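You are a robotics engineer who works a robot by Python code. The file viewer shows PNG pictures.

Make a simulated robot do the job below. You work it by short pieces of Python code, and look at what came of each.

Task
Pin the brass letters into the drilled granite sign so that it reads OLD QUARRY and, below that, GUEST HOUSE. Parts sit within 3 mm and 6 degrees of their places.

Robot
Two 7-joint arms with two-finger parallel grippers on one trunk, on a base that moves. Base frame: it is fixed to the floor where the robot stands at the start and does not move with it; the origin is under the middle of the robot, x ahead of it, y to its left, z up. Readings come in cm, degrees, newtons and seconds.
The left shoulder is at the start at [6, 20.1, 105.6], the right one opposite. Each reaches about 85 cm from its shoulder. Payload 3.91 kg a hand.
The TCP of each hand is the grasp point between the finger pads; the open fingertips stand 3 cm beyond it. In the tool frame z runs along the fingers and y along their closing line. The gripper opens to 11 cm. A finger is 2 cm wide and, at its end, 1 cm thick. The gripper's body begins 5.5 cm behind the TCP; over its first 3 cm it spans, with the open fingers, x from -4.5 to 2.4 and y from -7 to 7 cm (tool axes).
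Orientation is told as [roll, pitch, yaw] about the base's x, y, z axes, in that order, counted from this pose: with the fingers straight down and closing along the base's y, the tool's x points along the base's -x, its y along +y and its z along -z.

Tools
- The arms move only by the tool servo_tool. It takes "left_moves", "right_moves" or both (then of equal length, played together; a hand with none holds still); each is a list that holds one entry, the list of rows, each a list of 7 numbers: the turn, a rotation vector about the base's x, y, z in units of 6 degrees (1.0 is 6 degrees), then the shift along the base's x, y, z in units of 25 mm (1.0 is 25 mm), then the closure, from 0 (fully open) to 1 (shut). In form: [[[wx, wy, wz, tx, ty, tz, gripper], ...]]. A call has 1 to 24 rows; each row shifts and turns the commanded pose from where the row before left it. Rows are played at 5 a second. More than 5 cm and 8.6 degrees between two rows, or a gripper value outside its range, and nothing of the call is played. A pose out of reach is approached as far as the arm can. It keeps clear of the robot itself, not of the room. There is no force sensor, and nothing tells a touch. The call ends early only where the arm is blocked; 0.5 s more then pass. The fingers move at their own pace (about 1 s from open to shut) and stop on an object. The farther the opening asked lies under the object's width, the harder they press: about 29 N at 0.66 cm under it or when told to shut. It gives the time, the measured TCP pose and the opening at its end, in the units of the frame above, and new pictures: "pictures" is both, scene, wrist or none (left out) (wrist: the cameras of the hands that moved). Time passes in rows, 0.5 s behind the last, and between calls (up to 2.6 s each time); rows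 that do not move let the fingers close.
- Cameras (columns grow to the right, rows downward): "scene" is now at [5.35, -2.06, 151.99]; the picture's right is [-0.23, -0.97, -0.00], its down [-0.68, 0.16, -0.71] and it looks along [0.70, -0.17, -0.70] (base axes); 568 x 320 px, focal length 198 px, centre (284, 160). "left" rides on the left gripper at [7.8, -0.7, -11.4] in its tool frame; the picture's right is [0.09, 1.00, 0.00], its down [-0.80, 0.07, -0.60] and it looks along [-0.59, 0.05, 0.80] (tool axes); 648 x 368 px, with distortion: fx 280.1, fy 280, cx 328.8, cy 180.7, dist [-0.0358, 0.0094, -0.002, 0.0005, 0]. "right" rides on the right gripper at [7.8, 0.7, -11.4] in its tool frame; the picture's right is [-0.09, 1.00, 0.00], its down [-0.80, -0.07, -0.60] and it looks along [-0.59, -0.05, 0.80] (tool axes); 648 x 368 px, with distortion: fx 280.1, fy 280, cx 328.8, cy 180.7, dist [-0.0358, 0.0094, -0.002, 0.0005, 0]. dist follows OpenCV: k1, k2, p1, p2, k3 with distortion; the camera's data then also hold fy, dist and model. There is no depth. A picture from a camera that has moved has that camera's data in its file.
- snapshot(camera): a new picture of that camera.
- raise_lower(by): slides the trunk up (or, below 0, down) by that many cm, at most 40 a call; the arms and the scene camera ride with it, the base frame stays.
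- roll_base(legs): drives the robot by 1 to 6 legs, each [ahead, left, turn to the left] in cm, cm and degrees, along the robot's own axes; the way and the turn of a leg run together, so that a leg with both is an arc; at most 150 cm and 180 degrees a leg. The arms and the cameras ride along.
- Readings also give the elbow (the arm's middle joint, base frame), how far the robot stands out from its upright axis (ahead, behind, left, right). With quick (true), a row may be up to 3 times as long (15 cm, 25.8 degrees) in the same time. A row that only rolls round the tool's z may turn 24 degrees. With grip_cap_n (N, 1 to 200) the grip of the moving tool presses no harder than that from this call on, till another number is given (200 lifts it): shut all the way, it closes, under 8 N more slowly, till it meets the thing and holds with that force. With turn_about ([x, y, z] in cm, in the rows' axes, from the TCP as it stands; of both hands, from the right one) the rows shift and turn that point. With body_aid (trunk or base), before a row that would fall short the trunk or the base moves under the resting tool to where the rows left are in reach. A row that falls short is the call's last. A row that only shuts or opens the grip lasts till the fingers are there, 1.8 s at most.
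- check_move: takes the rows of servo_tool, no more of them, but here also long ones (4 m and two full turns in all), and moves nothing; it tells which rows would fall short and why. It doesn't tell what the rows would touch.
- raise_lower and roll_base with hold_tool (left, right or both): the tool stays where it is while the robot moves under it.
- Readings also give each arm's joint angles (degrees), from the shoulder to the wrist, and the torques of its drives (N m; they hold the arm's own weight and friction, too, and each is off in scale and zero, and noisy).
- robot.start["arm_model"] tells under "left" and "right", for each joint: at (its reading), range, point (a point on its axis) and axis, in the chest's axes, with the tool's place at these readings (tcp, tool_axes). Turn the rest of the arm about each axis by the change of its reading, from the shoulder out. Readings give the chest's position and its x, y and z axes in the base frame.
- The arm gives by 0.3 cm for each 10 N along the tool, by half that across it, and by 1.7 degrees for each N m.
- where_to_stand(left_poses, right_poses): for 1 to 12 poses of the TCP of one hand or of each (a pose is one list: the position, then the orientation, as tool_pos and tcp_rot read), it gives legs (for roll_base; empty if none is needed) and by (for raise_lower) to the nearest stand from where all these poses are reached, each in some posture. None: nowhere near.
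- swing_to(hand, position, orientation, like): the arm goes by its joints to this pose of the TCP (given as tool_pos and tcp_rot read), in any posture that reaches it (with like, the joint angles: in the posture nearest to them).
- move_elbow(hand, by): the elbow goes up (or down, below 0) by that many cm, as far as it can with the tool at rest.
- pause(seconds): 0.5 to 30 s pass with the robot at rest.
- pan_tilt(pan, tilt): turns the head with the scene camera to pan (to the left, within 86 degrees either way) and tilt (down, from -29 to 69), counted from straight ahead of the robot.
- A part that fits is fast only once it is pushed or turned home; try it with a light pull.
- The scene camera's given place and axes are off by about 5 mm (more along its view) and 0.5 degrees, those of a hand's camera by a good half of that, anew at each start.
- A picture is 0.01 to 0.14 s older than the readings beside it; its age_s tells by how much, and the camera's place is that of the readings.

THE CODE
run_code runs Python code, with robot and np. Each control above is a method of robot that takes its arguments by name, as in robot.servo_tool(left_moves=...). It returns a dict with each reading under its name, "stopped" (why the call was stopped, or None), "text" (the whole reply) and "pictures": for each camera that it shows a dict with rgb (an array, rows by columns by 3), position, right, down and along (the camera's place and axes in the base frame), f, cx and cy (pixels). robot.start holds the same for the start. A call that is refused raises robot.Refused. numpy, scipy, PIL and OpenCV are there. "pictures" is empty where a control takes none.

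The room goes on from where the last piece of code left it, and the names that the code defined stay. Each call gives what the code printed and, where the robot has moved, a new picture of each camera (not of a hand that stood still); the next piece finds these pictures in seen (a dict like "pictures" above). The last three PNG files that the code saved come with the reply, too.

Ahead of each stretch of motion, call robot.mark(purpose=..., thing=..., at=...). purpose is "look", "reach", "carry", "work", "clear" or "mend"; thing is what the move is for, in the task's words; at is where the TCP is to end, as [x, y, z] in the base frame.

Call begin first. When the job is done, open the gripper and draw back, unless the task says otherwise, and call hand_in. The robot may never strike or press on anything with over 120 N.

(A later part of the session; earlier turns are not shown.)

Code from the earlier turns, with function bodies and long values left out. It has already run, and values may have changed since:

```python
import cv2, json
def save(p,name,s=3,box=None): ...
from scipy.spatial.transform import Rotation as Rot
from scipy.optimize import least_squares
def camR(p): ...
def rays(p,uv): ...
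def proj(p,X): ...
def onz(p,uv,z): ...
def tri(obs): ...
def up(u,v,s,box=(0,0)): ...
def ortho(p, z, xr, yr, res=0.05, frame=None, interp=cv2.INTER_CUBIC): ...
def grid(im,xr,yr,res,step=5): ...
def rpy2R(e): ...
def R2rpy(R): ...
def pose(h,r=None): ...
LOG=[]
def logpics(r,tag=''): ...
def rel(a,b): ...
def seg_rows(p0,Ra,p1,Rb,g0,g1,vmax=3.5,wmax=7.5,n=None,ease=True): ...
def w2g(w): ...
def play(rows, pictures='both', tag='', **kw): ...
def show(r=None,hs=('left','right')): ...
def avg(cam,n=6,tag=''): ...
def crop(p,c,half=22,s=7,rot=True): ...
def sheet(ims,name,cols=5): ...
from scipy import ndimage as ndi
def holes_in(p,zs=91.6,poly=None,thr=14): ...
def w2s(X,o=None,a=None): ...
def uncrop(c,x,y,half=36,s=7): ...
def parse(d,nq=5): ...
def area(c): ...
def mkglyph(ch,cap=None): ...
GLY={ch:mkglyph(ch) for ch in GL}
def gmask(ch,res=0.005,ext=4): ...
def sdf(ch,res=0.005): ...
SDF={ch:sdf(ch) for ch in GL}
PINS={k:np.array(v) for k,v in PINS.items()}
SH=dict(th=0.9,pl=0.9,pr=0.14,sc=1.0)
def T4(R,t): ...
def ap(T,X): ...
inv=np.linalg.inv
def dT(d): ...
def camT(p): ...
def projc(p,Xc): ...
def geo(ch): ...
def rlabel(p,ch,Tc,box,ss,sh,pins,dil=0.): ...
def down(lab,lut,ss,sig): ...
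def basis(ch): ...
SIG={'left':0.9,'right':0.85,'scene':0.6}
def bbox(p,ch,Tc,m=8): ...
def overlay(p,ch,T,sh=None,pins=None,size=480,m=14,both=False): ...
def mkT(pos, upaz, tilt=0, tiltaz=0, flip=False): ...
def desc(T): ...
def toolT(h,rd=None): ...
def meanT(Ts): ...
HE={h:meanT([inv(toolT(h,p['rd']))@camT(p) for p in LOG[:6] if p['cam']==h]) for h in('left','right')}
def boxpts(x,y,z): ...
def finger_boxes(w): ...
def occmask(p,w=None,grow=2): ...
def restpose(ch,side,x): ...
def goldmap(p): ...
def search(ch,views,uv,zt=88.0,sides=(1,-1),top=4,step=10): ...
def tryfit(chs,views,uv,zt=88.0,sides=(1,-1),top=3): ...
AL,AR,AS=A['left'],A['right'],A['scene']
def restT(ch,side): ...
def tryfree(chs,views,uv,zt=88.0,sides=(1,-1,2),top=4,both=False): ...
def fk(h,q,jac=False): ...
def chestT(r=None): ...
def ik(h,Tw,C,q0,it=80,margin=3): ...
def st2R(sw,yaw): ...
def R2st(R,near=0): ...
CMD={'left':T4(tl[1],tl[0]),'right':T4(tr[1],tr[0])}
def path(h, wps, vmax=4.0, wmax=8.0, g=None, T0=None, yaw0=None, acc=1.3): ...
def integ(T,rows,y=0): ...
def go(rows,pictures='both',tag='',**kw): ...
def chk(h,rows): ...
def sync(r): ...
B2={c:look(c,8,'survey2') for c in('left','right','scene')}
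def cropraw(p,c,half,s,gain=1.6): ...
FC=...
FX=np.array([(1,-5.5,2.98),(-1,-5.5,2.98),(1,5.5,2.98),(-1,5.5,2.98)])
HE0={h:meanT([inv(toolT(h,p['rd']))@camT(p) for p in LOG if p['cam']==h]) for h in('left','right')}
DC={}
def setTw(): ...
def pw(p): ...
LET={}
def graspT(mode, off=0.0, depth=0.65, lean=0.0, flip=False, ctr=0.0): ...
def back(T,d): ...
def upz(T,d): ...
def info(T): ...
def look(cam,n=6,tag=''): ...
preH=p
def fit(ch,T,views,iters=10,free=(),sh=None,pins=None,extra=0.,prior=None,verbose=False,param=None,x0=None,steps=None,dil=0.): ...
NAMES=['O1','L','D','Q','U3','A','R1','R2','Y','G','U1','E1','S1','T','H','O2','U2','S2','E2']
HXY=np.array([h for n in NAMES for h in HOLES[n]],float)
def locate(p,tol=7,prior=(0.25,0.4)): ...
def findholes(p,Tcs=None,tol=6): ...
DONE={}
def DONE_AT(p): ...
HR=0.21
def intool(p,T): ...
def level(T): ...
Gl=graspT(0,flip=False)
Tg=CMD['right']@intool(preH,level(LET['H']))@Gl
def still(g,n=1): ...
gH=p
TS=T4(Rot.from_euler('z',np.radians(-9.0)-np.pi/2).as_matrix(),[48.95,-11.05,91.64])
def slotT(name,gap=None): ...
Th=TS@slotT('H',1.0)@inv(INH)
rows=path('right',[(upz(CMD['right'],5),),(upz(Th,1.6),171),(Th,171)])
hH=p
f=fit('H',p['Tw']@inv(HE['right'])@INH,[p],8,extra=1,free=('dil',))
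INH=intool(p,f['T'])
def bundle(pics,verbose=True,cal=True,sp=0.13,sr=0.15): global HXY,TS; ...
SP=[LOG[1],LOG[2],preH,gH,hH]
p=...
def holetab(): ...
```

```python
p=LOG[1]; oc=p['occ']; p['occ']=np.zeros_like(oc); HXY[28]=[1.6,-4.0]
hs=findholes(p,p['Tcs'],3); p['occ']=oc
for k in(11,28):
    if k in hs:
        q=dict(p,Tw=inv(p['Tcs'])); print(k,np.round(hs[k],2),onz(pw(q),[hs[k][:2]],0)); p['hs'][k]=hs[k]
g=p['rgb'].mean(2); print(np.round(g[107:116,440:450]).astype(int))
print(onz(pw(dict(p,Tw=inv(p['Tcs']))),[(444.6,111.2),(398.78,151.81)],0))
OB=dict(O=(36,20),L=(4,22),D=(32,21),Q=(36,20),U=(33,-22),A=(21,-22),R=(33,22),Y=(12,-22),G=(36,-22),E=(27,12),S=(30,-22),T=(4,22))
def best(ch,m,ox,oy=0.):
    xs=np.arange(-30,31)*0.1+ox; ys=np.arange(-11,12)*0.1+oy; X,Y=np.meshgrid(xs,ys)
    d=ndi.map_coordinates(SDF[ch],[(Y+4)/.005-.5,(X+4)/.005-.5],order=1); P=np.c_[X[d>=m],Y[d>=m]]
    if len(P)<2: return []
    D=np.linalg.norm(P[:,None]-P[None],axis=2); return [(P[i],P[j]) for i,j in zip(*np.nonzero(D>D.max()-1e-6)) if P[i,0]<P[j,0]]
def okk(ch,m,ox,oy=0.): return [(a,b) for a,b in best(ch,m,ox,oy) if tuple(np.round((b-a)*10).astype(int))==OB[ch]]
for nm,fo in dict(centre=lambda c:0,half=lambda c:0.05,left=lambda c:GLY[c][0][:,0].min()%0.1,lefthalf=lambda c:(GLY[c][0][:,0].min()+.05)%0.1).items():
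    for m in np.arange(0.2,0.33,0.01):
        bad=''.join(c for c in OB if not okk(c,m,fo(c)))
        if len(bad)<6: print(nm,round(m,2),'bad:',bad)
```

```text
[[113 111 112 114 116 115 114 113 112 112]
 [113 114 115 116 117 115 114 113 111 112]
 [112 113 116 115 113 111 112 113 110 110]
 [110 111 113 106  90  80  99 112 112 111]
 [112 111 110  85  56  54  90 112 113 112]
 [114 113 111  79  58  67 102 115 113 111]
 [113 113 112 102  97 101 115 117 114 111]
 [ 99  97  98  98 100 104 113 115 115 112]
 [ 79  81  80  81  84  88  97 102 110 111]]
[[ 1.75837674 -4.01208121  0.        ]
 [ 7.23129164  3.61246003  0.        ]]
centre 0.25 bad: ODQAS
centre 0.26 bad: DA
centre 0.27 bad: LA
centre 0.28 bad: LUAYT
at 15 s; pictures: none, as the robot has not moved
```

```python
OB['H']=(32,22)
def sd(ch,P): P=np.atleast_2d(P); return ndi.map_coordinates(SDF[ch],[(P[:,1]+4)/.005-.5,(P[:,0]+4)/.005-.5],order=1)
for ch in OB:
    d=np.array(OB[ch])*.1; c=[]
    for x in np.arange(-25,25)*.1:
        for y in np.arange(-11,12)*.1:
            a=np.array([x,y]); b=a+d
            if abs(b[1])<1.101:
                s=sd(ch,[a,b])
                if s.min()>0.22: c.append((np.round(a,1).tolist(),np.round(b,1).tolist(),np.round(s,3).tolist()))
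    print(ch,c,'| rule:',[(np.round(a,1).tolist(),np.round(b,1).tolist()) for a,b in best(ch,0.263,0)])
```

```text
O [([-1.9, -0.9], [1.7, 1.1], [0.22300000488758087, 0.33500000834465027]), ([-1.8, -1.1], [1.8, 0.9], [0.23600000143051147, 0.32600000500679016]), ([-1.8, -1.0], [1.8, 1.0], [0.2849999964237213, 0.2930000126361847]), ([-1.8, -0.9], [1.8, 1.1], [0.3179999887943268, 0.24699999392032623]), ([-1.7, -1.1], [1.9, 0.9], [0.3230000138282776, 0.2329999953508377])] | rule: [([-1.8, -1.0], [1.8, 1.0]), ([-1.8, 1.0], [1.8, -1.0])]
L [([-1.4, -1.1], [-1.0, 1.1], [0.28200000524520874, 0.2669999897480011])] | rule: [([-1.4, -1.1], [-1.0, 1.1]), ([-1.4, 1.1], [-1.0, -1.1])]
D [([-1.7, -1.1], [1.5, 1.0], [0.31200000643730164, 0.3160000145435333]), ([-1.7, -1.0], [1.5, 1.1], [0.31200000643730164, 0.2639999985694885]), ([-1.6, -1.1], [1.6, 1.0], [0.41200000047683716, 0.22300000488758087])] | rule: [([-1.7, -1.1], [1.5, 1.1])]
Q [([-1.9, -0.9], [1.7, 1.1], [0.2280000001192093, 0.33500000834465027]), ([-1.8, -1.1], [1.8, 0.9], [0.23999999463558197, 0.32600000500679016]), ([-1.8, -1.0], [1.8, 1.0], [0.28299999237060547, 0.2930000126361847]), ([-1.8, -0.9], [1.8, 1.1], [0.3230000138282776, 0.24699999392032623]), ([-1.7, -1.1], [1.9, 0.9], [0.33000001311302185, 0.2329999953508377])] | rule: [([-1.8, -1.0], [1.8, 1.0]), ([-1.8, 1.0], [1.8, -1.0])]
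U [([-1.7, 1.1], [1.6, -1.1], [0.2720000147819519, 0.27900001406669617])] | rule: [([-1.6, -1.1], [1.7, 1.1]), ([-1.7, 1.1], [1.6, -1.1])]
A [([-0.7, 1.1], [1.4, -1.1], [0.2590000033378601, 0.35600000619888306]), ([-0.6, 1.1], [1.5, -1.1], [0.3529999852180481, 0.2630000114440918])] | rule: [([-1.4, -1.1], [0.6, 1.1]), ([-0.6, 1.1], [1.4, -1.1])]
R [([-1.8, -1.1], [1.5, 1.1], [0.28200000524520874, 0.34299999475479126]), ([-1.7, -1.1], [1.6, 1.1], [0.38199999928474426, 0.24300000071525574])] | rule: [([-1.8, -1.1], [1.5, 1.1])]
Y [([-1.1, 1.1], [0.1, -1.1], [0.23800000548362732, 0.3720000088214874]), ([-1.0, 1.1], [0.2, -1.1], [0.3240000009536743, 0.2720000147819519])] | rule: [([-0.2, -1.1], [1.0, 1.1]), ([-1.0, 1.1], [0.2, -1.1])]
G [([-1.7, 1.1], [1.9, -1.1], [0.2919999957084656, 0.31200000643730164])] | rule: [([-1.7, 1.1], [1.9, -1.1])]
E [([-1.6, -1.1], [1.1, 0.1], [0.23800000548362732, 0.296999990940094]), ([-1.5, -1.1], [1.2, 0.1], [0.3370000123977661, 0.296999990940094])] | rule: [([-1.5, -1.1], [1.2, 0.1])]
S [([-1.5, 1.1], [1.5, -1.1], [0.24799999594688416, 0.4480000138282776]), ([-1.4, 1.1], [1.6, -1.1], [0.3479999899864197, 0.3479999899864197]), ([-1.3, 1.1], [1.7, -1.1], [0.4480000138282776, 0.24799999594688416])] | rule: [([-1.4, 1.1], [1.6, -1.1])]
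T [([-0.2, -1.1], [0.2, 1.1], [0.27799999713897705, 0.2720000147819519])] | rule: [([-0.2, -1.1], [0.2, 1.1]), ([-0.2, 1.1], [0.2, -1.1])]
H [([-1.7, -1.1], [1.5, 1.1], [0.22699999809265137, 0.4269999861717224]), ([-1.6, -1.1], [1.6, 1.1], [0.328000009059906, 0.328000009059906]), ([-1.5, -1.1], [1.7, 1.1], [0.4269999861717224, 0.22699999809265137])] | rule: [([-1.6, -1.1], [1.6, 1.1]), ([-1.6, 1.1], [1.6, -1.1])]
at 15 s; pictures: none, as the robot has not moved
```

```python
PINS={k:np.array(v,float) for k,v in dict(O=[(-1.8,-1),(1.8,1)],Q=[(-1.8,-1),(1.8,1)],L=[(-1.4,-1.1),(-1,1.1)],D=[(-1.7,-1.1),(1.5,1.0)],U=[(-1.7,1.1),(1.6,-1.1)],A=[(-0.65,1.1),(1.45,-1.1)],R=[(-1.8,-1.1),(1.5,1.1)],Y=[(-1,1.1),(.2,-1.1)],G=[(-1.7,1.1),(1.9,-1.1)],E=[(-1.5,-1.1),(1.2,.1)],S=[(-1.4,1.1),(1.6,-1.1)],T=[(-.2,-1.1),(.2,1.1)],H=[(-1.6,-1.1),(1.6,1.1)]).items()}
SH.update(pr=0.15)
HXY[28]=[1.765,-4.0]; HXY[11]=[7.22,3.6]
def snap():
    global HXY
    C=np.array([(HXY[2*i:2*i+2]-PINS[n[0]]).mean(0) for i,n in enumerate(NAMES)])
    C[:9,1]=C[:9,1].mean(); C[9:,1]=C[9:,1].mean()
    N=np.vstack([C[i]+PINS[n[0]] for i,n in enumerate(NAMES)]); print('snap rms',np.round((N-HXY).std(0),4),C[0,1],C[-1,1]); HXY=N
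snap()
for p in SP: locate(p); print(len(p['hs']),round(p['hrms'],3),desc(p['Tw']@p['Tcs']))
def inhand(p,ch,I0,extra=1,iters=10,**kw):
    f=fit(ch,p['Tw']@inv(HE[p['cam']])@I0,[p],iters,extra=extra,free=('dil',),**kw)
    return intool(p,f['T']),f
def report(name,Tsl):
    ch=name[0]; k=NAMES.index(name); tips=ap(Tsl,np.c_[PINS[ch],[-SH['th']-SH['pl']]*2])
    e=tips-np.c_[HXY[2*k:2*k+2],[0,0]]
    print(name,'tips-holes',np.round(e,3).tolist(),'rot',np.round(Rot.from_matrix(Tsl[:3,:3]).as_rotvec(degrees=True),1),'back face at %.3f'%(ap(Tsl,[0,0,-SH['th']])[2]))
    return e
Is=[]
for p in (gH,hH):
    I,f=inhand(p,'H',INH); Is.append(I); print(np.round(I[:3,3],3),np.round(rel(inv(Gl)[:3,:3],I[:3,:3]),2),f['cost'],f['dil'],np.round(f['sd'],3))
INH=meanT(Is)
def insign(p,I): return inv(p['Tcs'])@inv(HE[p['cam']])@I
e=report('H',insign(hH,INH))
def target(p,I,Tsl): return p['cmd']@HE[p['cam']]@p['Tcs']@Tsl@inv(I)
Tt=target(hH,INH,slotT('H',0.2)); print(info(CMD['right']),'->',info(Tt))
r=go({'right':path('right',[(Tt,)],vmax=0.8)},tag='lowH')
p=look('right',8,'lowH'); lH=p; locate(p); print(len(p['hs']),round(p['hrms'],3))
I,f=inhand(p,'H',INH); print(np.round(I[:3,3],3),np.round(rel(inv(Gl)[:3,:3],I[:3,:3]),2),f['cost']); Is.append(I); INH=meanT(Is)
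e=report('H',insign(p,INH))
```

```text
snap rms [0.0059 0.0103] 4.6926643153108145 -2.8979292686296385
28 0.052 pos [ 48.91 -10.98  91.4 ] upaz -9.1 tilt 0.1 toward 33
31 0.077 pos [ 49.02 -10.99  91.41] upaz -9.0 tilt 0.2 toward 2
13 0.057 pos [ 48.99 -11.06  91.47] upaz -9.0 tilt 0.2 toward 56
5 0.055 pos [ 49.07 -11.01  91.38] upaz -9.1 tilt 0.1 toward 23
18 0.075 pos [ 48.93 -10.96  91.41] upaz -9.0 tilt 0.1 toward 91
[ 0.004 -0.016  2.293] [-0.85  0.99 -0.02] [4.99] 0.0047800065518083645 [0.002 0.007 0.013 0.003 0.003 0.001 0.002]
[ 0.045 -0.016  2.235] [-0.69  1.17  0.13] [5.33] -0.007590373422292318 [0.002 0.007 0.011 0.003 0.003 0.001 0.001]
H tips-holes [[0.109, 0.158, 1.184], [0.112, 0.153, 1.186]] rot [-0.  -0.1 -0.1] back face at 2.085
[ 45.61 -13.87  96.59] swing [0.9 0.9] yaw 171.0 -> [ 45.47 -13.74  95.61] swing [0.9 0.8] yaw 171.1
right cmd [ 45.47 -13.74  95.61] read-cmd [-0.05 -0.05  0.05] [-0.2  0.4 -0.2] w 3.76 q [24.2, 32.0, 51.0, 115.4, -47.5, 63.8, -116.9] t 15.9
16 0.064
[ 0.047 -0.018  2.233] [-0.85  0.76  0.07] [5.41]
H tips-holes [[0.017, 0.005, 0.251], [0.022, -0.003, 0.248]] rot [-0.2 -0.1 -0.1] back face at 1.149
at 16 s; pictures: scene, right
```

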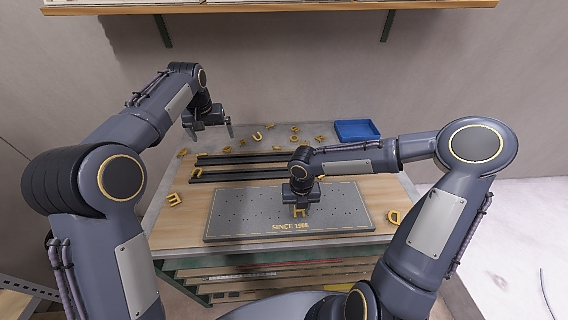

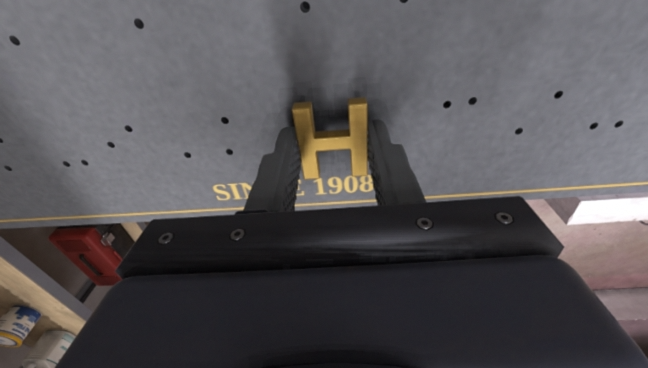

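```python
def seatT(name,hgt): 
    T=slotT(name); T[2,3]+=hgt; return T
def check(h,name,I0,tag='',n=6,extra=1):
    p=look(h,n,tag); locate(p); I,f=inhand(p,name[0],I0,extra=extra); d=inv(I0)@I
    print('holes',len(p['hs']),round(p['hrms'],3),'| moved in hand',np.round(d[:3,3],3),np.round(Rot.from_matrix(d[:3,:3]).as_rotvec(degrees=True),1),'cost',f['cost'])
    report(name,insign(p,I)); p['I']=I; p['f']=f
    return p
robot.mark(purpose='work',thing='brass letter H',at=list(np.round(CMD['right'][:3,3]-[0,0,1.2],1)))
Tt=target(lH,INH,seatT('H',0.45))
r=go({'right':path('right',[(Tt,)],vmax=0.35)},tag='inH'); p=check('right','H',INH); print(r['right_joint torques'])
```

```text
right cmd [ 45.46 -13.72  94.91] read-cmd [ 0.03 -0.05  0.03] [-0.4  0.1  0.2] w 3.76 q [24.0, 32.7, 50.3, 116.0, -48.9, 62.6, -116.4] t 17.0
holes 15 0.066 | moved in hand [-0.002  0.038  0.064] [-0.2 -0.2 -0. ] cost [5.13]
H tips-holes [[0.003, 0.087, -0.4], [-0.011, 0.108, -0.379]] rot [ 0.1 -0.3  0.4] back face at 0.511
[-4.31, -10.57, 3.86, -3.38, 0.03, -0.12, -0.08]
at 17 s; pictures: scene, right
```

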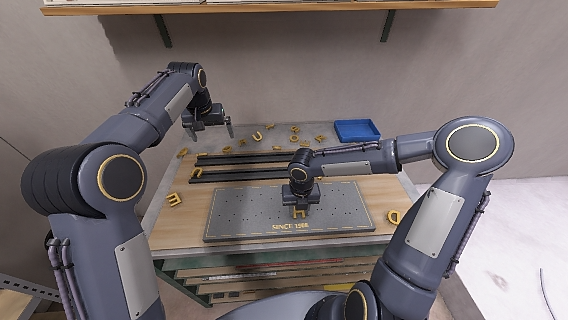

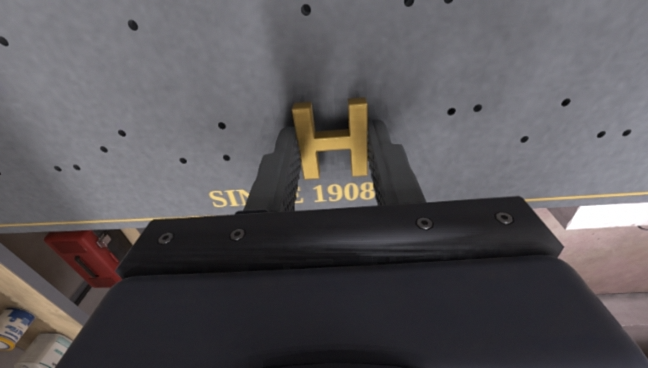

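```python
inH=p
for q in (hH,lH,inH): print(q['rd']['right_joint torques'],np.round(inv(q['Tcs'])@inv(HE['right']),3)[:3,3])
Tt=target(inH,INH,seatT('H',-0.3)); Tt=upz(CMD['right'],-0.8)
r=go({'right':path('right',[(Tt,)],vmax=0.35)},tag='pressH'); p=check('right','H',INH); print(r['right_joint torques']); prH=p
print(np.round(inv(p['Tcs'])@inv(HE['right']),3)[:3,3])
sheet([cropraw(q,(331,138),50,7,1.3) for q in (lH,inH,prH)],'a.png',3)
```

```text
[-4.65, -10.39, 3.94, -4.0, 0.15, 0.08, -0.12] [ 3.52  -2.722  5.149]
[-4.8, -10.73, 3.47, -3.81, -0.02, -0.06, -0.07] [ 3.428 -2.877  4.203]
[-4.31, -10.57, 3.86, -3.38, 0.03, -0.12, -0.08] [ 3.399 -2.843  3.5  ]
right cmd [ 45.46 -13.72  94.11] read-cmd [ 0.06 -0.13  0.56] [-0.9 -0.1  0.2] w 3.76 q [23.3, 33.0, 49.7, 116.2, -49.8, 62.6, -115.7] t 18.2
holes 15 0.077 | moved in hand [0.003 0.056 0.094] [ 0.  -0.2 -0. ] cost [5.33]
H tips-holes [[0.027, 0.1, -0.613], [0.012, 0.12, -0.544]] rot [ 0.6 -0.8  0.4] back face at 0.321
[-3.13, -6.37, 1.02, -1.56, -0.1, -0.49, -0.1]
[ 3.383 -2.876  3.28 ]
at 18 s; pictures: scene
```

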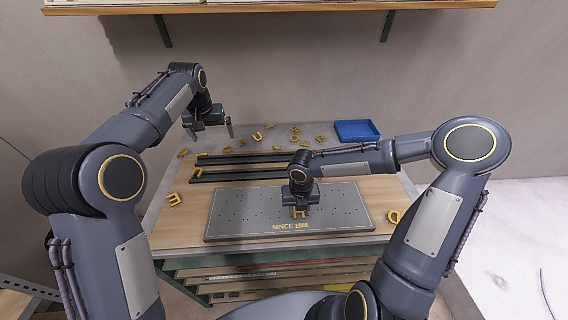

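View /workdir/runs/start0/a.png

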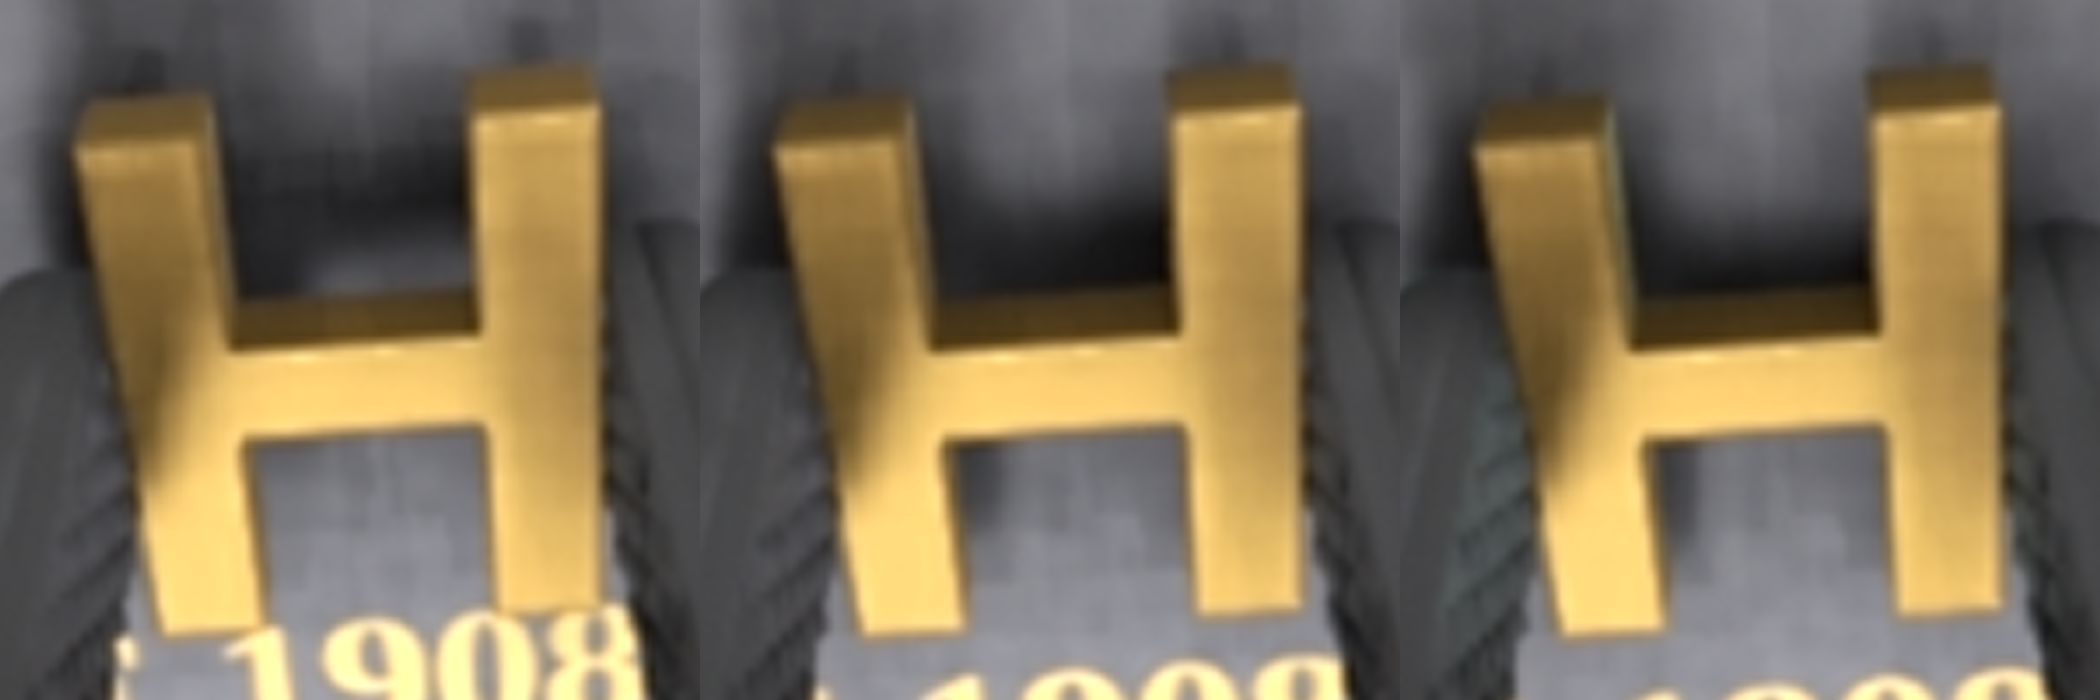

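```python
print(r['text'])
sc=look('scene',4)
sheet([cropraw(q,(331,138),50,7,1.3) for q in (lH,inH,prH)],'b.png',3)
save(sc,'c.png',12,(270,185,330,235))
```

```text
t: 18.2
left_tool_pos: [68.75, 10.22, 112.93]
left_tcp_rot: [-0.1, -14.1, -5.0]
left_width: 11.0
left_joint angles: [-26.1, 42.9, -13.8, 52.1, -12.5, 77.3, 11.0]
left_joint torques: [-4.46, -15.87, 1.37, -6.12, 0.03, -0.2, -0.07]
left_elbow: [33.69, 19.18, 132.26]
right_tool_pos: [45.52, -13.85, 94.67]
right_tcp_rot: [0.0, -0.5, 171.4]
right_width: 3.76
right_joint angles: [23.3, 33.0, 49.7, 116.2, -49.8, 62.6, -115.7]
right_joint torques: [-3.13, -6.37, 1.02, -1.56, -0.1, -0.49, -0.1]
right_elbow: [29.94, -36.54, 129.79]
right joints allow a turn about the tool's z of: [360.0, -70.0]
trunk travel left (down, up): [-50.0, 9.0]
robot x, y, heading: [6.99, 0.2, 0.1]
stands out: [64.9, 28.7, 29.5, 44.5]
chest position: [7.14, -0.01, 105.69]
chest axes: [[1.0, 0.0, -0.0014], [0.0, 1.0, 0.0002], [0.0014, -0.0002, 1.0]]
head pan, tilt: [-13.6, 44.3]
at 18 s; pictures: c.png
```

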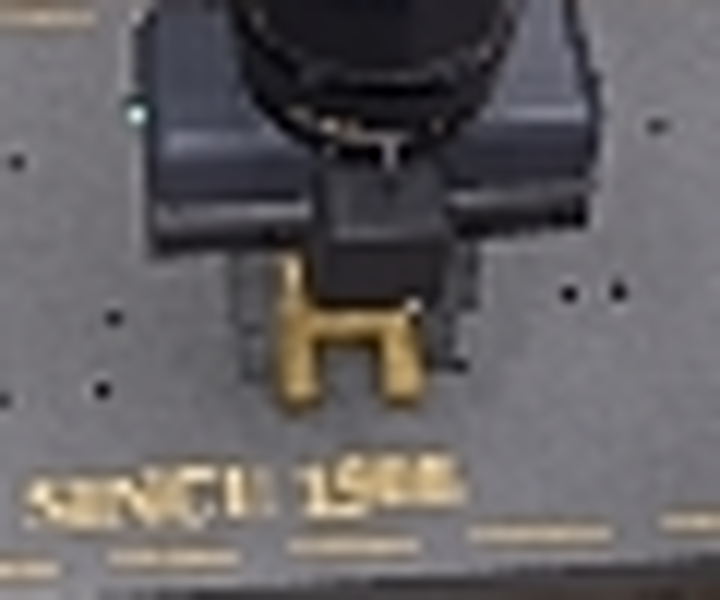

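```python
def tcpz(p): return np.round(inv(p['Tcs'])@inv(HE[p['cam']]),3)[:3,3]
r=go({'right':path('right',[(upz(CMD['right'],-0.5),)],vmax=0.3)},tag='pressH2'); p=check('right','H',INH); print(r['right_joint torques'],tcpz(p)); prH2=p
sheet([cropraw(q,(331,138),50,7,1.3) for q in (prH,prH2)],'b.png',3)
```

```text
right cmd [ 45.46 -13.72  93.61] read-cmd [ 0.04 -0.12  1.05] [-1.  -0.4  0.2] w 3.76 q [23.2, 33.0, 49.6, 116.2, -50.1, 62.4, -115.5] t 19.3
holes 15 0.073 | moved in hand [-0.     0.017  0.023] [-0.2 -0.3  0. ] cost [5.25]
H tips-holes [[0.03, 0.056, -0.696], [0.014, 0.078, -0.615]] rot [ 0.6 -1.   0.4] back face at 0.244
[-2.63, -3.55, -0.81, 0.84, 0.11, -1.13, -0.07] [ 3.38  -2.892  3.274]
at 19 s; pictures: scene, b.png
```

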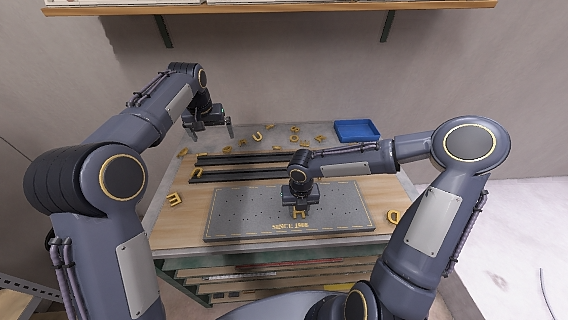

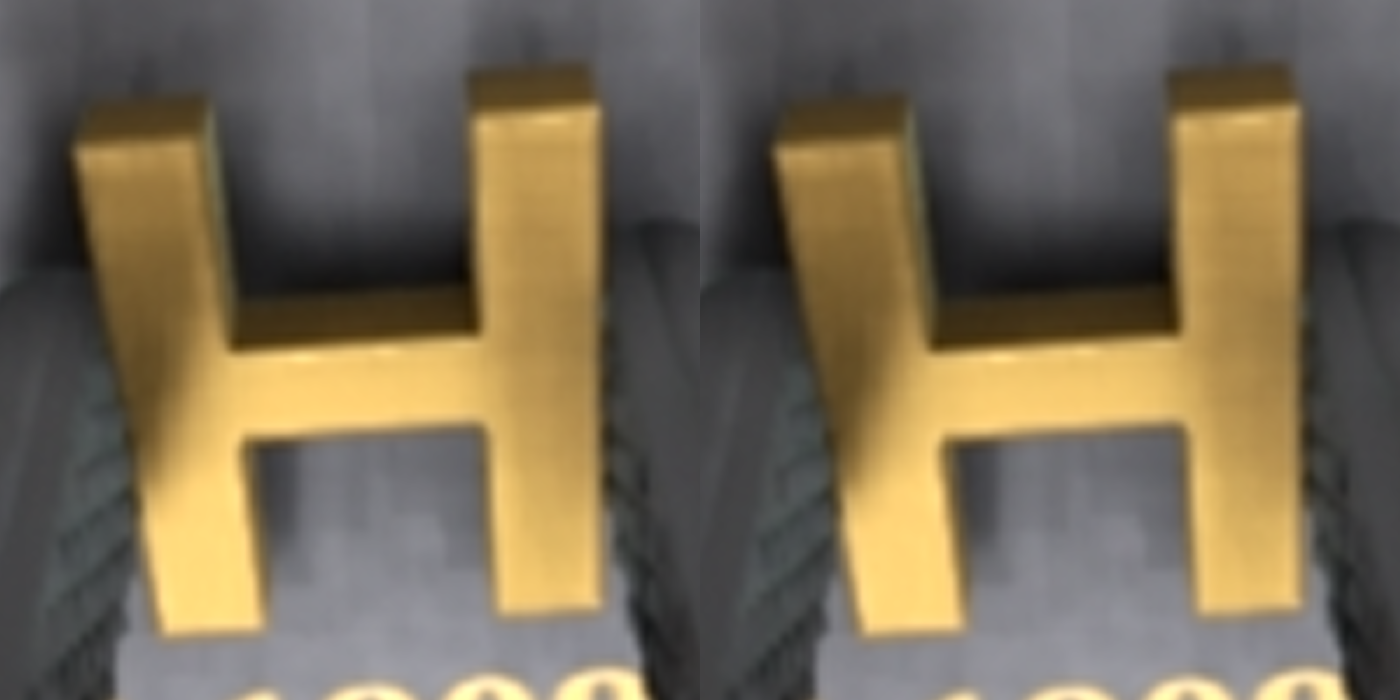

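```python
r=go({'right':path('right',[(upz(CMD['right'],1.08+0.17),)],vmax=0.5)},tag='pullH'); p=check('right','H',INH); print(r['right_joint torques'],tcpz(p)); puH=p
```

```text
right cmd [ 45.46 -13.72  94.86] read-cmd [-0.04  0.02  0.  ] [-0.3  0.2  0.2] w 3.76 q [23.9, 32.6, 50.1, 116.2, -48.8, 62.4, -116.4] t 20.6
holes 14 0.049 | moved in hand [-0.001  0.04   0.063] [-0.3 -0.4  0. ] cost [5.51]
H tips-holes [[0.006, 0.022, -0.455], [-0.008, 0.043, -0.434]] rot [-0.2 -0.5  0.4] back face at 0.456
[-4.32, -11.27, 4.13, -3.23, 0.12, -0.02, -0.09] [ 3.397 -2.9    3.446]
at 21 s; pictures: scene
```

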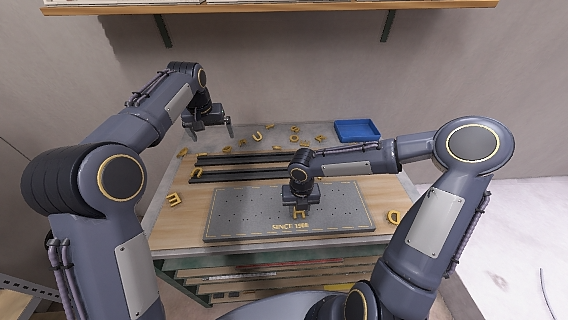

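```python
def wrench(h,rd,rd0):
    T,J,_=fk(h,rd[h+'_joint angles'],True); J=J.copy(); J[:3]/=100
    dt=np.array(rd[h+'_joint torques'])-np.array(rd0[h+'_joint torques']); w=1/np.array([.4,.5,.3,.3,.08,.1,.04])
    Aa=np.vstack([J.T*w[:,None],np.diag([.05,.05,.001,.5,.5,.5])]); F=-np.linalg.lstsq(Aa,np.r_[dt*w,np.zeros(6)],rcond=None)[0]
    C=chestT(rd)[:3,:3]; return np.round(C@F[:3],1),np.round(C@F[3:],2)
for q in (hH,inH,prH,prH2,puH): print(wrench('right',q['rd'],lH['rd']))
ims=[]
fs=tryfree('G',[preH,B2['right']],(144,181),88,top=5)
for f in fs[:3]: print(f['cost'],desc(f['T']))
f=fit('G',fs[0]['T'],[preH],10,free=('th','pl','pr','dil')); print(f['cost'],desc(f['T']),f['sh'],f['dil']); ims.append(overlay(preH,'G',f['T'],f['sh'],size=480,both=True)); LET['G']=f['T']
for q in (gH,B2['right'],B2['left']):
    g=fit('G',f['T'],[q],14,extra=2,free=('th','pl','dil'),prior=(f['T'],[.5,.5,.5,.03,.03,.03])); print(g['cost'],desc(g['T']),g['sh'],g['dil']); ims.append(overlay(q,'G',g['T'],g['sh'],size=480,both=True))
for q in (preH,gH,hH,lH):
    g=fit('H',q['Tw']@inv(HE['right'])@INH if q is not preH else LET['H'],[q],10,free=('th','dil')); print(g['cost'],np.round(intool(q,g['T'])[:3,3],3),g['sh'],g['dil'])
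for nm,q in (('U2',B2['left']),('U2',AL),('S1',AR),('S1',AL),('E2',B2['right']),('E2',B2['left'])):
    g=fit(nm[0],LET[nm],[q],14,extra=2,free=('th','pl','dil')); print(nm,g['cost'],desc(g['T']),g['sh'],g['dil'])
    if nm=='E2': ims.append(overlay(q,'E',g['T'],g['sh'],size=480,both=True))
sheet(ims,'a.png',2)
```

```text
(array([-0.6, -0.4, -1.3]), array([ 0.05, -0.37, -0.06]))
(array([ 2.1,  1.1, -0.2]), array([-0.33,  0.42, -0.  ]))
(array([-1.5, -1.2, 16. ]), array([-0.09, -0.02, -0.03]))
(array([ 0.5, -2.3, 28.3]), array([-0.5 ,  0.58,  0.  ]))
(array([ 4.2,  2.4, -2.4]), array([-0.57,  0.69, -0.01]))
[5.98] pos [ 83.98 -13.95  89.27] upaz -155.9 tilt 36.7 toward -18
[8.33] pos [ 84.88 -13.86  88.42] upaz -130.7 tilt 34.8 toward -11
[10.32] pos [ 83.55 -13.69  89.26] upaz 6.3 tilt 28.1 toward -19
[4.37] pos [ 84.17 -13.96  89.22] upaz -157.9 tilt 39.2 toward -19 {'th': 0.9844, 'pl': 0.9536, 'pr': 0.0309, 'sc': 1.0} 0.0737899946797448
[4.29] pos [ 84.67 -14.13  88.99] upaz -161.4 tilt 36.4 toward -22 {'th': 0.9148, 'pl': 0.8983, 'pr': 0.15, 'sc': 1.0} -0.14086923623612926
[5.08] pos [ 83.89 -13.85  89.19] upaz -161.1 tilt 41.1 toward -20 {'th': 0.9012, 'pl': 0.907, 'pr': 0.15, 'sc': 1.0} 0.17329806791357297
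[6.32] pos [ 83.62 -14.56  89.35] upaz -163.7 tilt 39.6 toward -19 {'th': 0.9253, 'pl': 0.8926, 'pr': 0.15, 'sc': 1.0} -0.03518529531426606
[3.5] [-0.227 -0.061  7.492] {'th': 0.8137, 'pl': 0.9, 'pr': 0.15, 'sc': 1.0} 0.003051661676645983
[4.97] [ 0.02  -0.015  2.257] {'th': 0.7968, 'pl': 0.9, 'pr': 0.15, 'sc': 1.0} 0.004930995793802222
[5.37] [ 0.021 -0.019  2.28 ] {'th': 0.8214, 'pl': 0.9, 'pr': 0.15, 'sc': 1.0} -0.008335973668759156
[5.45] [ 0.034 -0.019  2.253] {'th': 0.801, 'pl': 0.9, 'pr': 0.15, 'sc': 1.0} -0.007910770780075646
U2 [3.03] pos [73.71 21.64 91.15] upaz 160.3 tilt 1.7 toward 20 {'th': 0.8088, 'pl': 0.6954, 'pr': 0.15, 'sc': 1.0} 0.014217975605253789
U2 [2.98] pos [74.03 21.91 90.67] upaz 159.7 tilt 0.4 toward -88 {'th': 0.8778, 'pl': 0.7316, 'pr': 0.15, 'sc': 1.0} 0.03476685694091924
S1 [3.44] pos [ 68.13 -21.05  91.18] upaz 116.0 tilt 8.0 toward -6 {'th': 0.8786, 'pl': 0.9027, 'pr': 0.15, 'sc': 1.0} 0.006853134909687104
S1 [3.85] pos [ 68.32 -21.29  90.79] upaz 117.5 tilt 8.4 toward -9 {'th': 0.884, 'pl': 0.8232, 'pr': 0.15, 'sc': 1.0} 0.017106566817917074
E2 [3.26] pos [ 84.32 -28.28  87.66] upaz -111.8 tilt 179.7 toward -22 {'th': 0.7169, 'pl': 0.9495, 'pr': 0.15, 'sc': 1.0} 0.029459850090056007
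E2 [4.61] pos [ 84.48 -28.49  87.47] upaz -112.4 tilt 179.2 toward -131 {'th': 0.7439, 'pl': 0.9547, 'pr': 0.15, 'sc': 1.0} 0.035662677194392325
at 21 s; pictures: a.png
```

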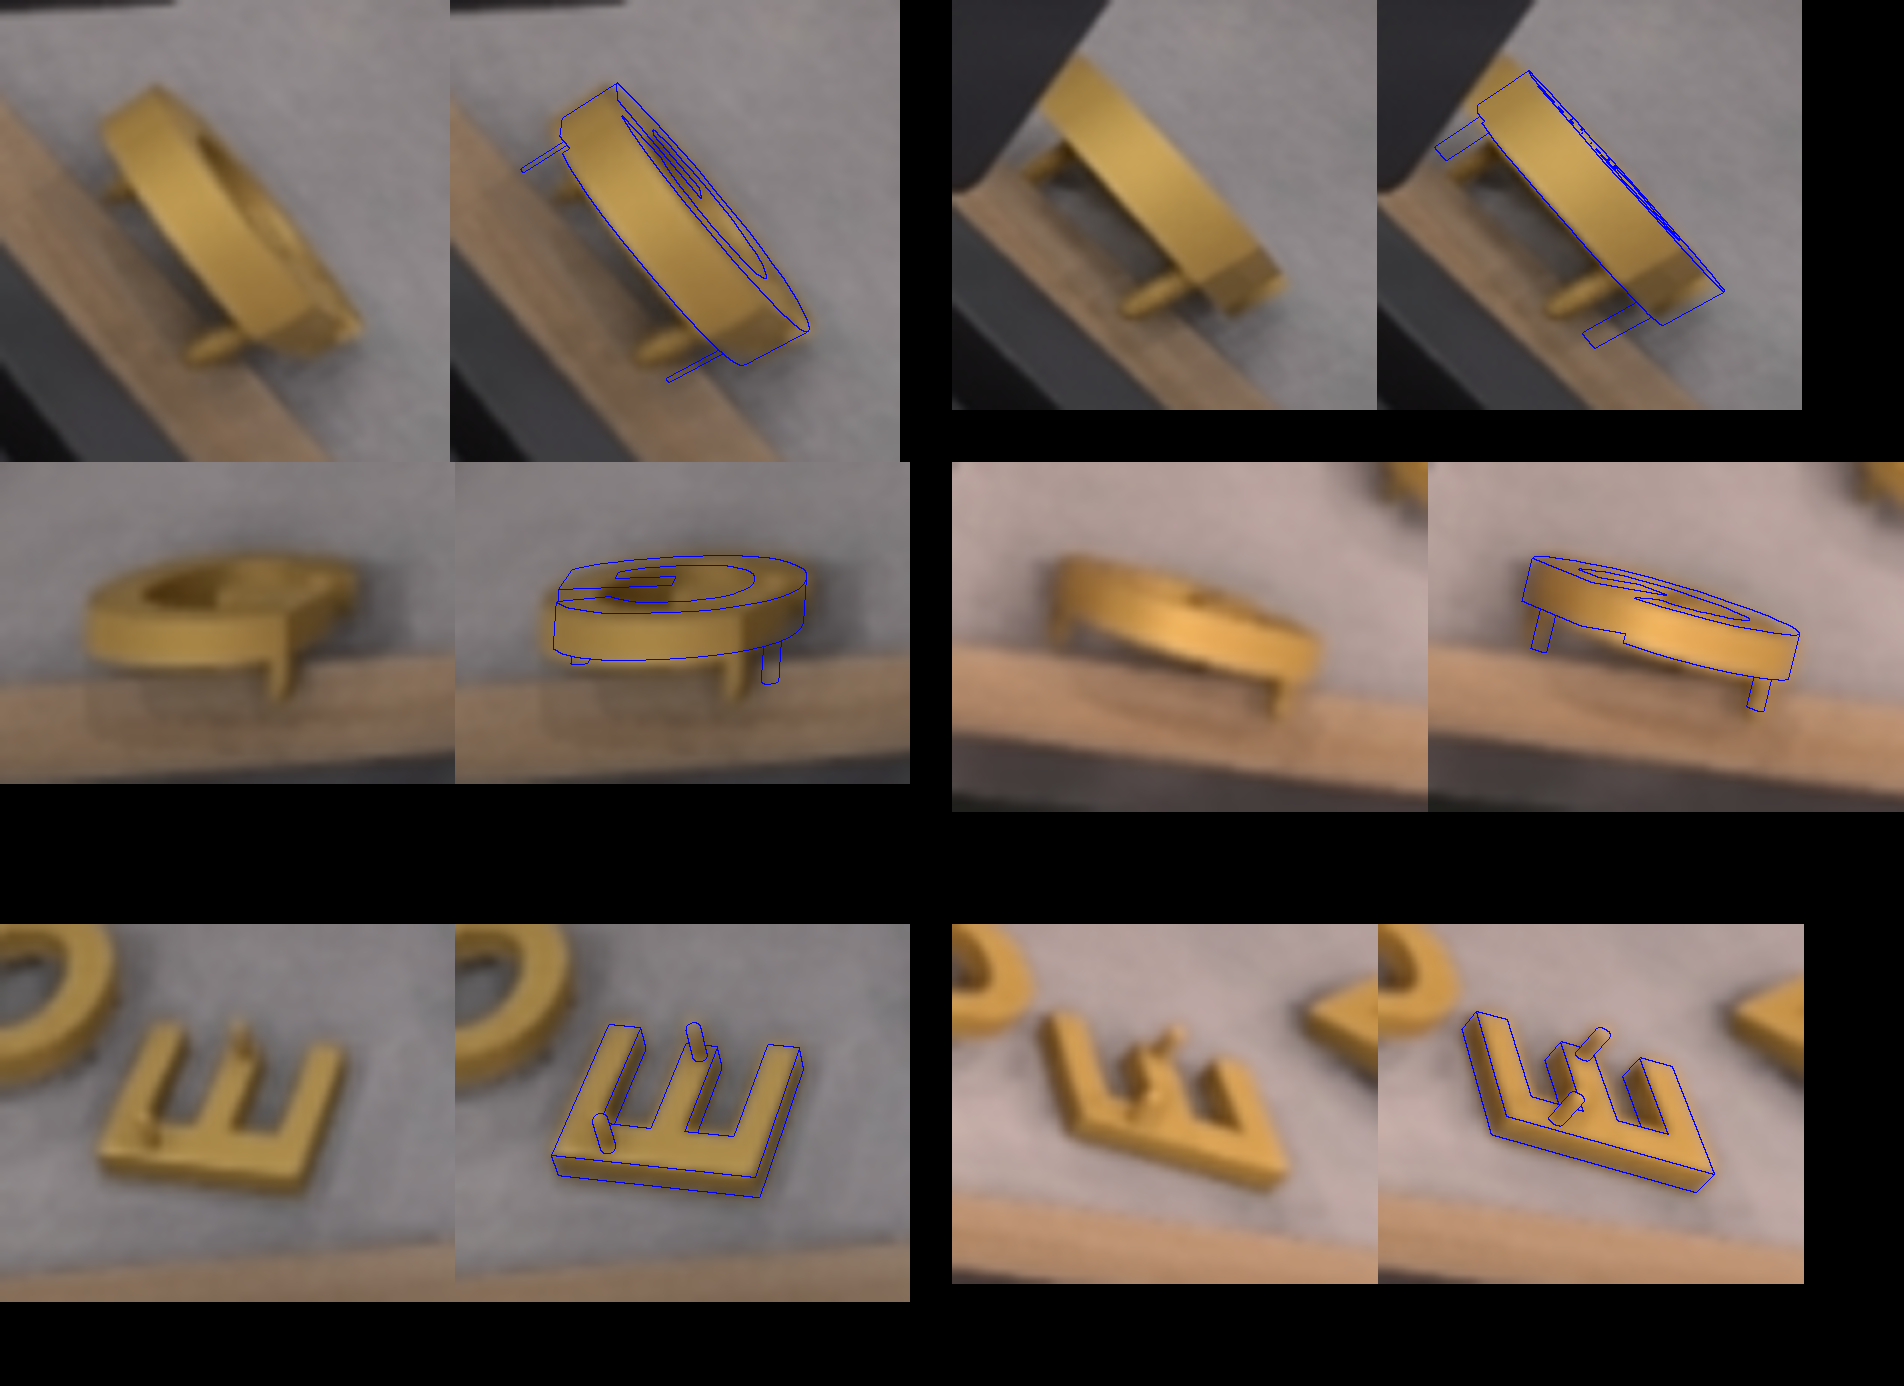

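```python
ims=[]; best_=None
for az in (20,35,50,65):
    T=mkT([84.0,-14.1,89.3],az,37,-19); f=fit('G',T,[preH],12,extra=2,sh=dict(SH,th=0.95,pl=1.0)); print(az,f['cost'],desc(f['T']))
    if best_ is None or f['cost'][0]<best_['cost'][0]: best_=f
f=fit('G',best_['T'],[preH],12,sh=best_['sh'],free=('th','pl','pr')); print(f['cost'],desc(f['T']),f['sh']); ims.append(overlay(preH,'G',f['T'],f['sh'],size=480,both=True,m=6)); LET['G']=f['T']
for q in (gH,B2['right'],B2['left']):
    g=fit('G',f['T'],[q],14,extra=2,sh=f['sh'],free=('th','pl'),prior=(f['T'],[.3,.3,.3,.02,.02,.02])); print(g['cost'],desc(g['T']),g['sh']); ims.append(overlay(q,'G',g['T'],g['sh'],size=480,both=True,m=6))
sheet(ims,'a.png',2)
sheet([cropraw(gH,(20,282),32,14,1.5),cropraw(preH,(47,243),32,14,1.5)],'b.png',2)
```

```text
20 [5.77] pos [ 85.47 -13.48  88.08] upaz 50.5 tilt 37.1 toward -19
35 [5.7] pos [ 84.72 -13.72  88.74] upaz 63.0 tilt 37.9 toward -19
50 [6.] pos [ 84.62 -13.74  88.82] upaz 68.0 tilt 38.0 toward -19
65 [5.75] pos [ 84.24 -13.84  89.16] upaz 70.8 tilt 38.3 toward -20
[5.17] pos [ 84.76 -13.71  88.73] upaz 63.5 tilt 38.4 toward -19 {'th': 1.0101, 'pl': 1.0524, 'pr': -0.0123, 'sc': 1.0}
[4.63] pos [ 84.8  -13.73  88.95] upaz 64.4 tilt 38.2 toward -20 {'th': 0.9715, 'pl': 1.0181, 'pr': -0.0123, 'sc': 1.0}
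[5.49] pos [ 84.76 -13.12  88.25] upaz 64.5 tilt 38.1 toward -18 {'th': 0.9475, 'pl': 1.0402, 'pr': -0.0123, 'sc': 1.0}
[5.92] pos [ 83.79 -14.67  89.2 ] upaz 64.4 tilt 40.0 toward -20 {'th': 1.0015, 'pl': 1.0474, 'pr': -0.0123, 'sc': 1.0}
at 21 s; pictures: a.png, b.png
```

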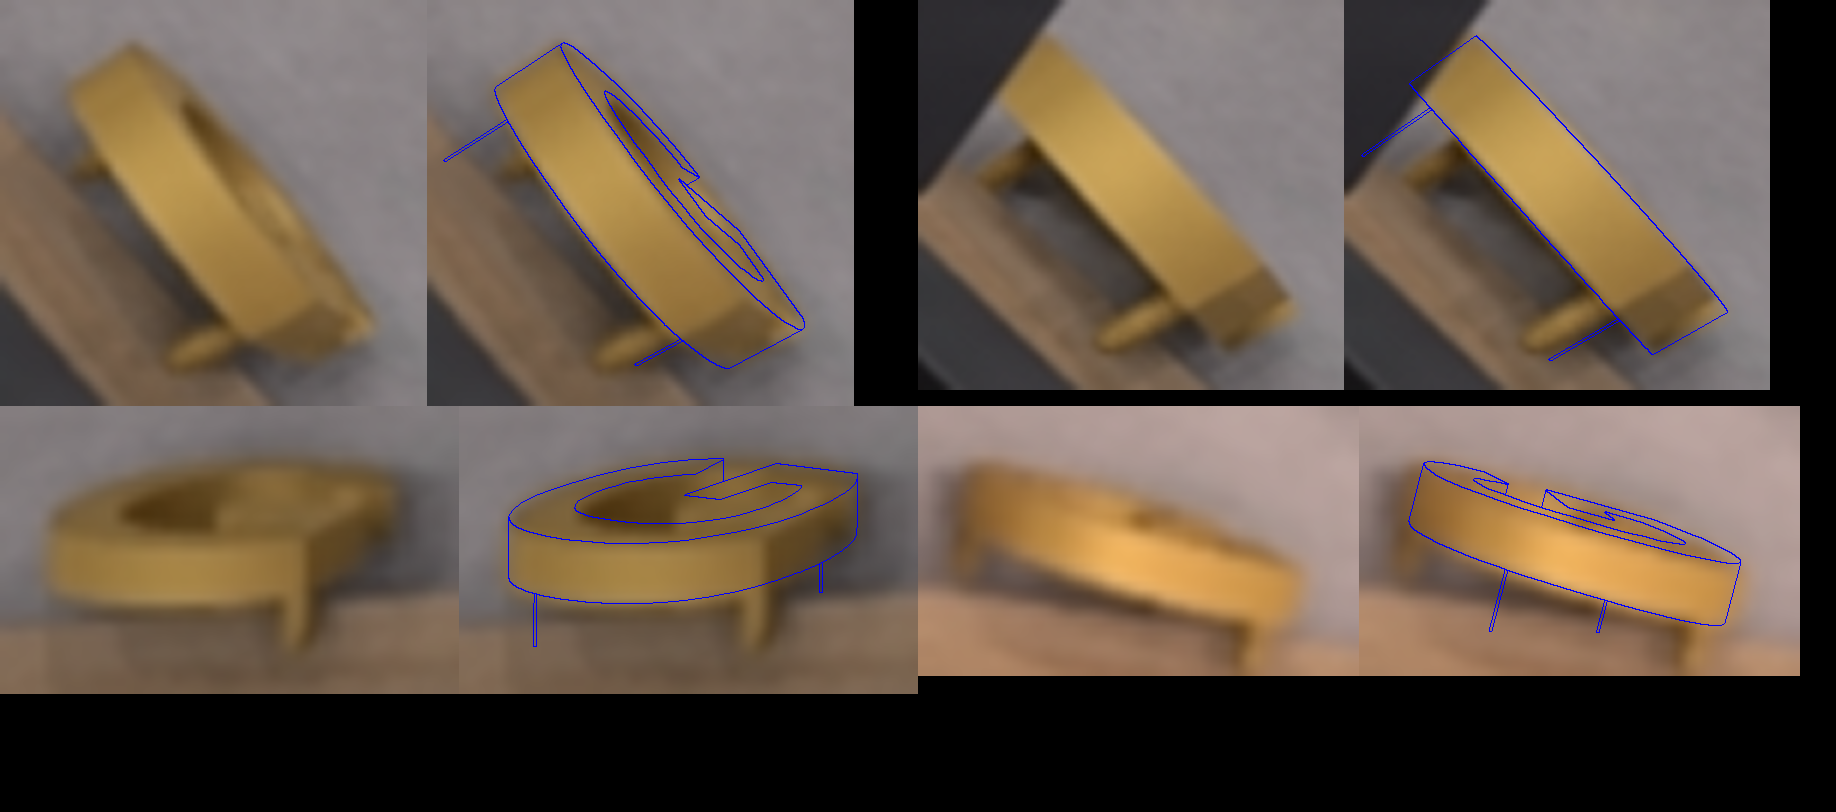

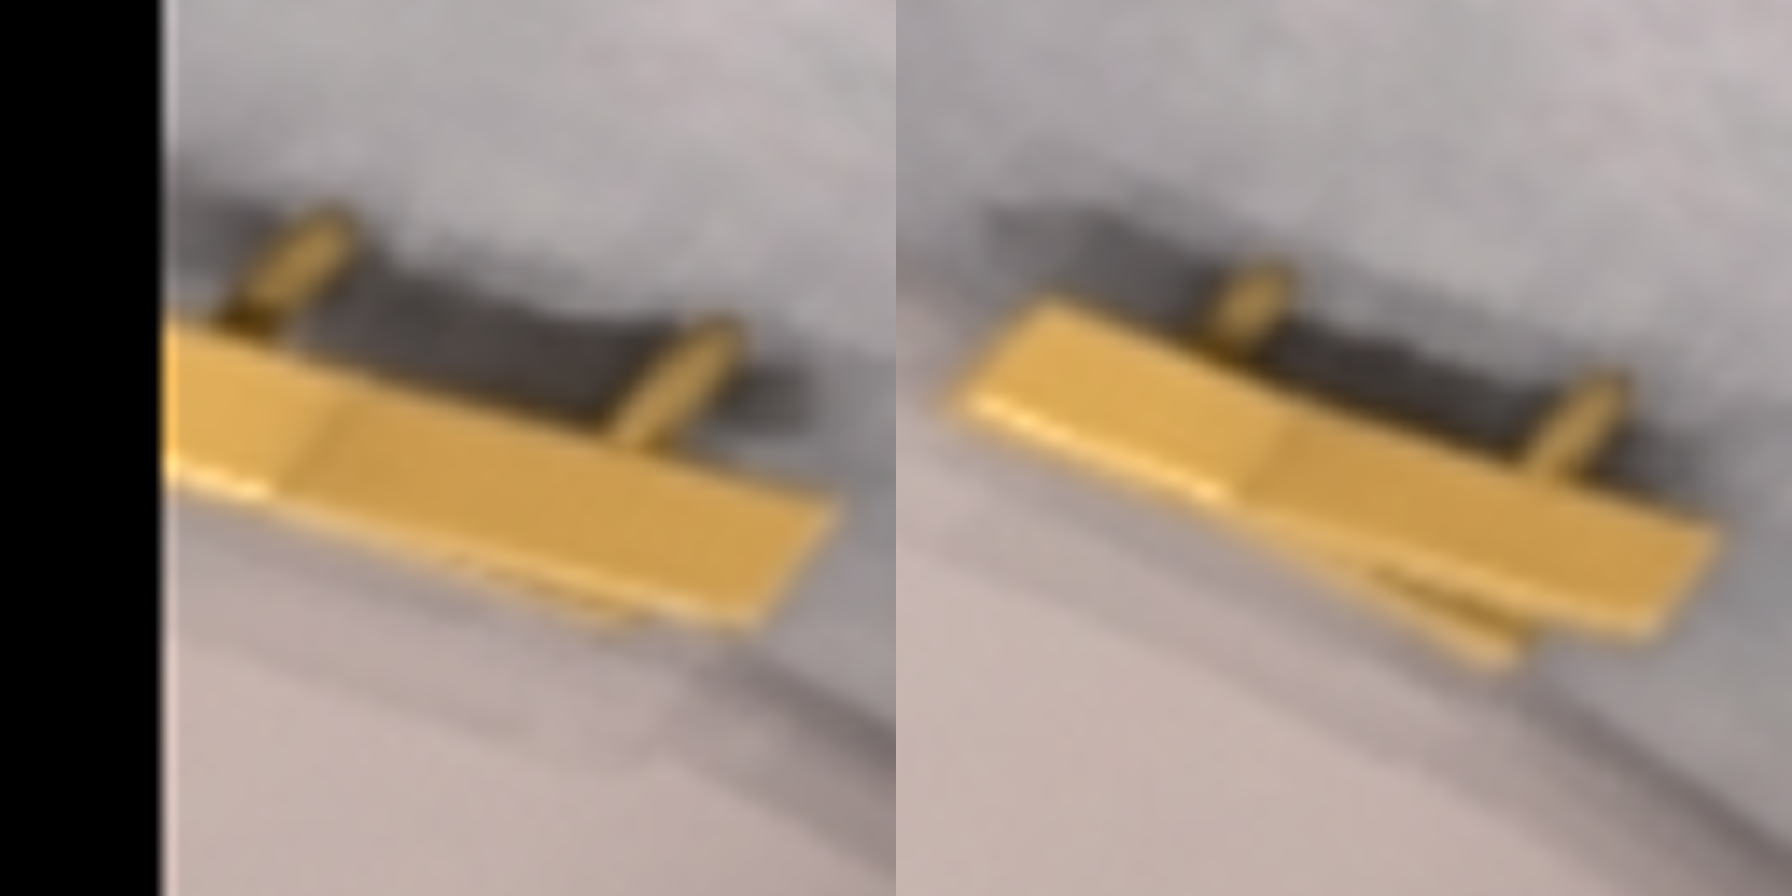

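```python
T1=CMD['right'].copy()
robot.mark(purpose='work',thing='brass letter H',at=[45.5,-13.7,94.7])
rows=path('right',[(upz(T1,1.1),)],vmax=0.7)+path('right',[(upz(T1,-1.8),)],vmax=0.5,T0=upz(T1,1.1))
r=go({'right':rows},tag='pressH3'); p=check('right','H',INH); print(tcpz(p),wrench('right',p['rd'],lH['rd'])); prH3=p
sheet([cropraw(q,(331,138),50,7,1.3) for q in (prH2,prH3)],'b.png',3)
```

```text
right cmd [ 45.46 -13.72  93.06] read-cmd [-0.05 -0.06  1.58] [-1.1 -0.6  0.1] w 3.76 q [23.9, 33.7, 50.6, 116.1, -50.8, 63.0, -114.9] t 23.4
holes 15 0.08 | moved in hand [0.002 0.045 0.077] [-0.1 -0.2 -0. ] cost [5.34]
H tips-holes [[0.01, 0.065, -0.641], [-0.001, 0.079, -0.564]] rot [ 0.7 -0.9  0.3] back face at 0.297
[ 3.366 -2.919  3.273] (array([-3.5, -3. , 43.1]), array([-0.7 ,  0.38, -0.03]))
at 23 s; pictures: scene, b.png
```

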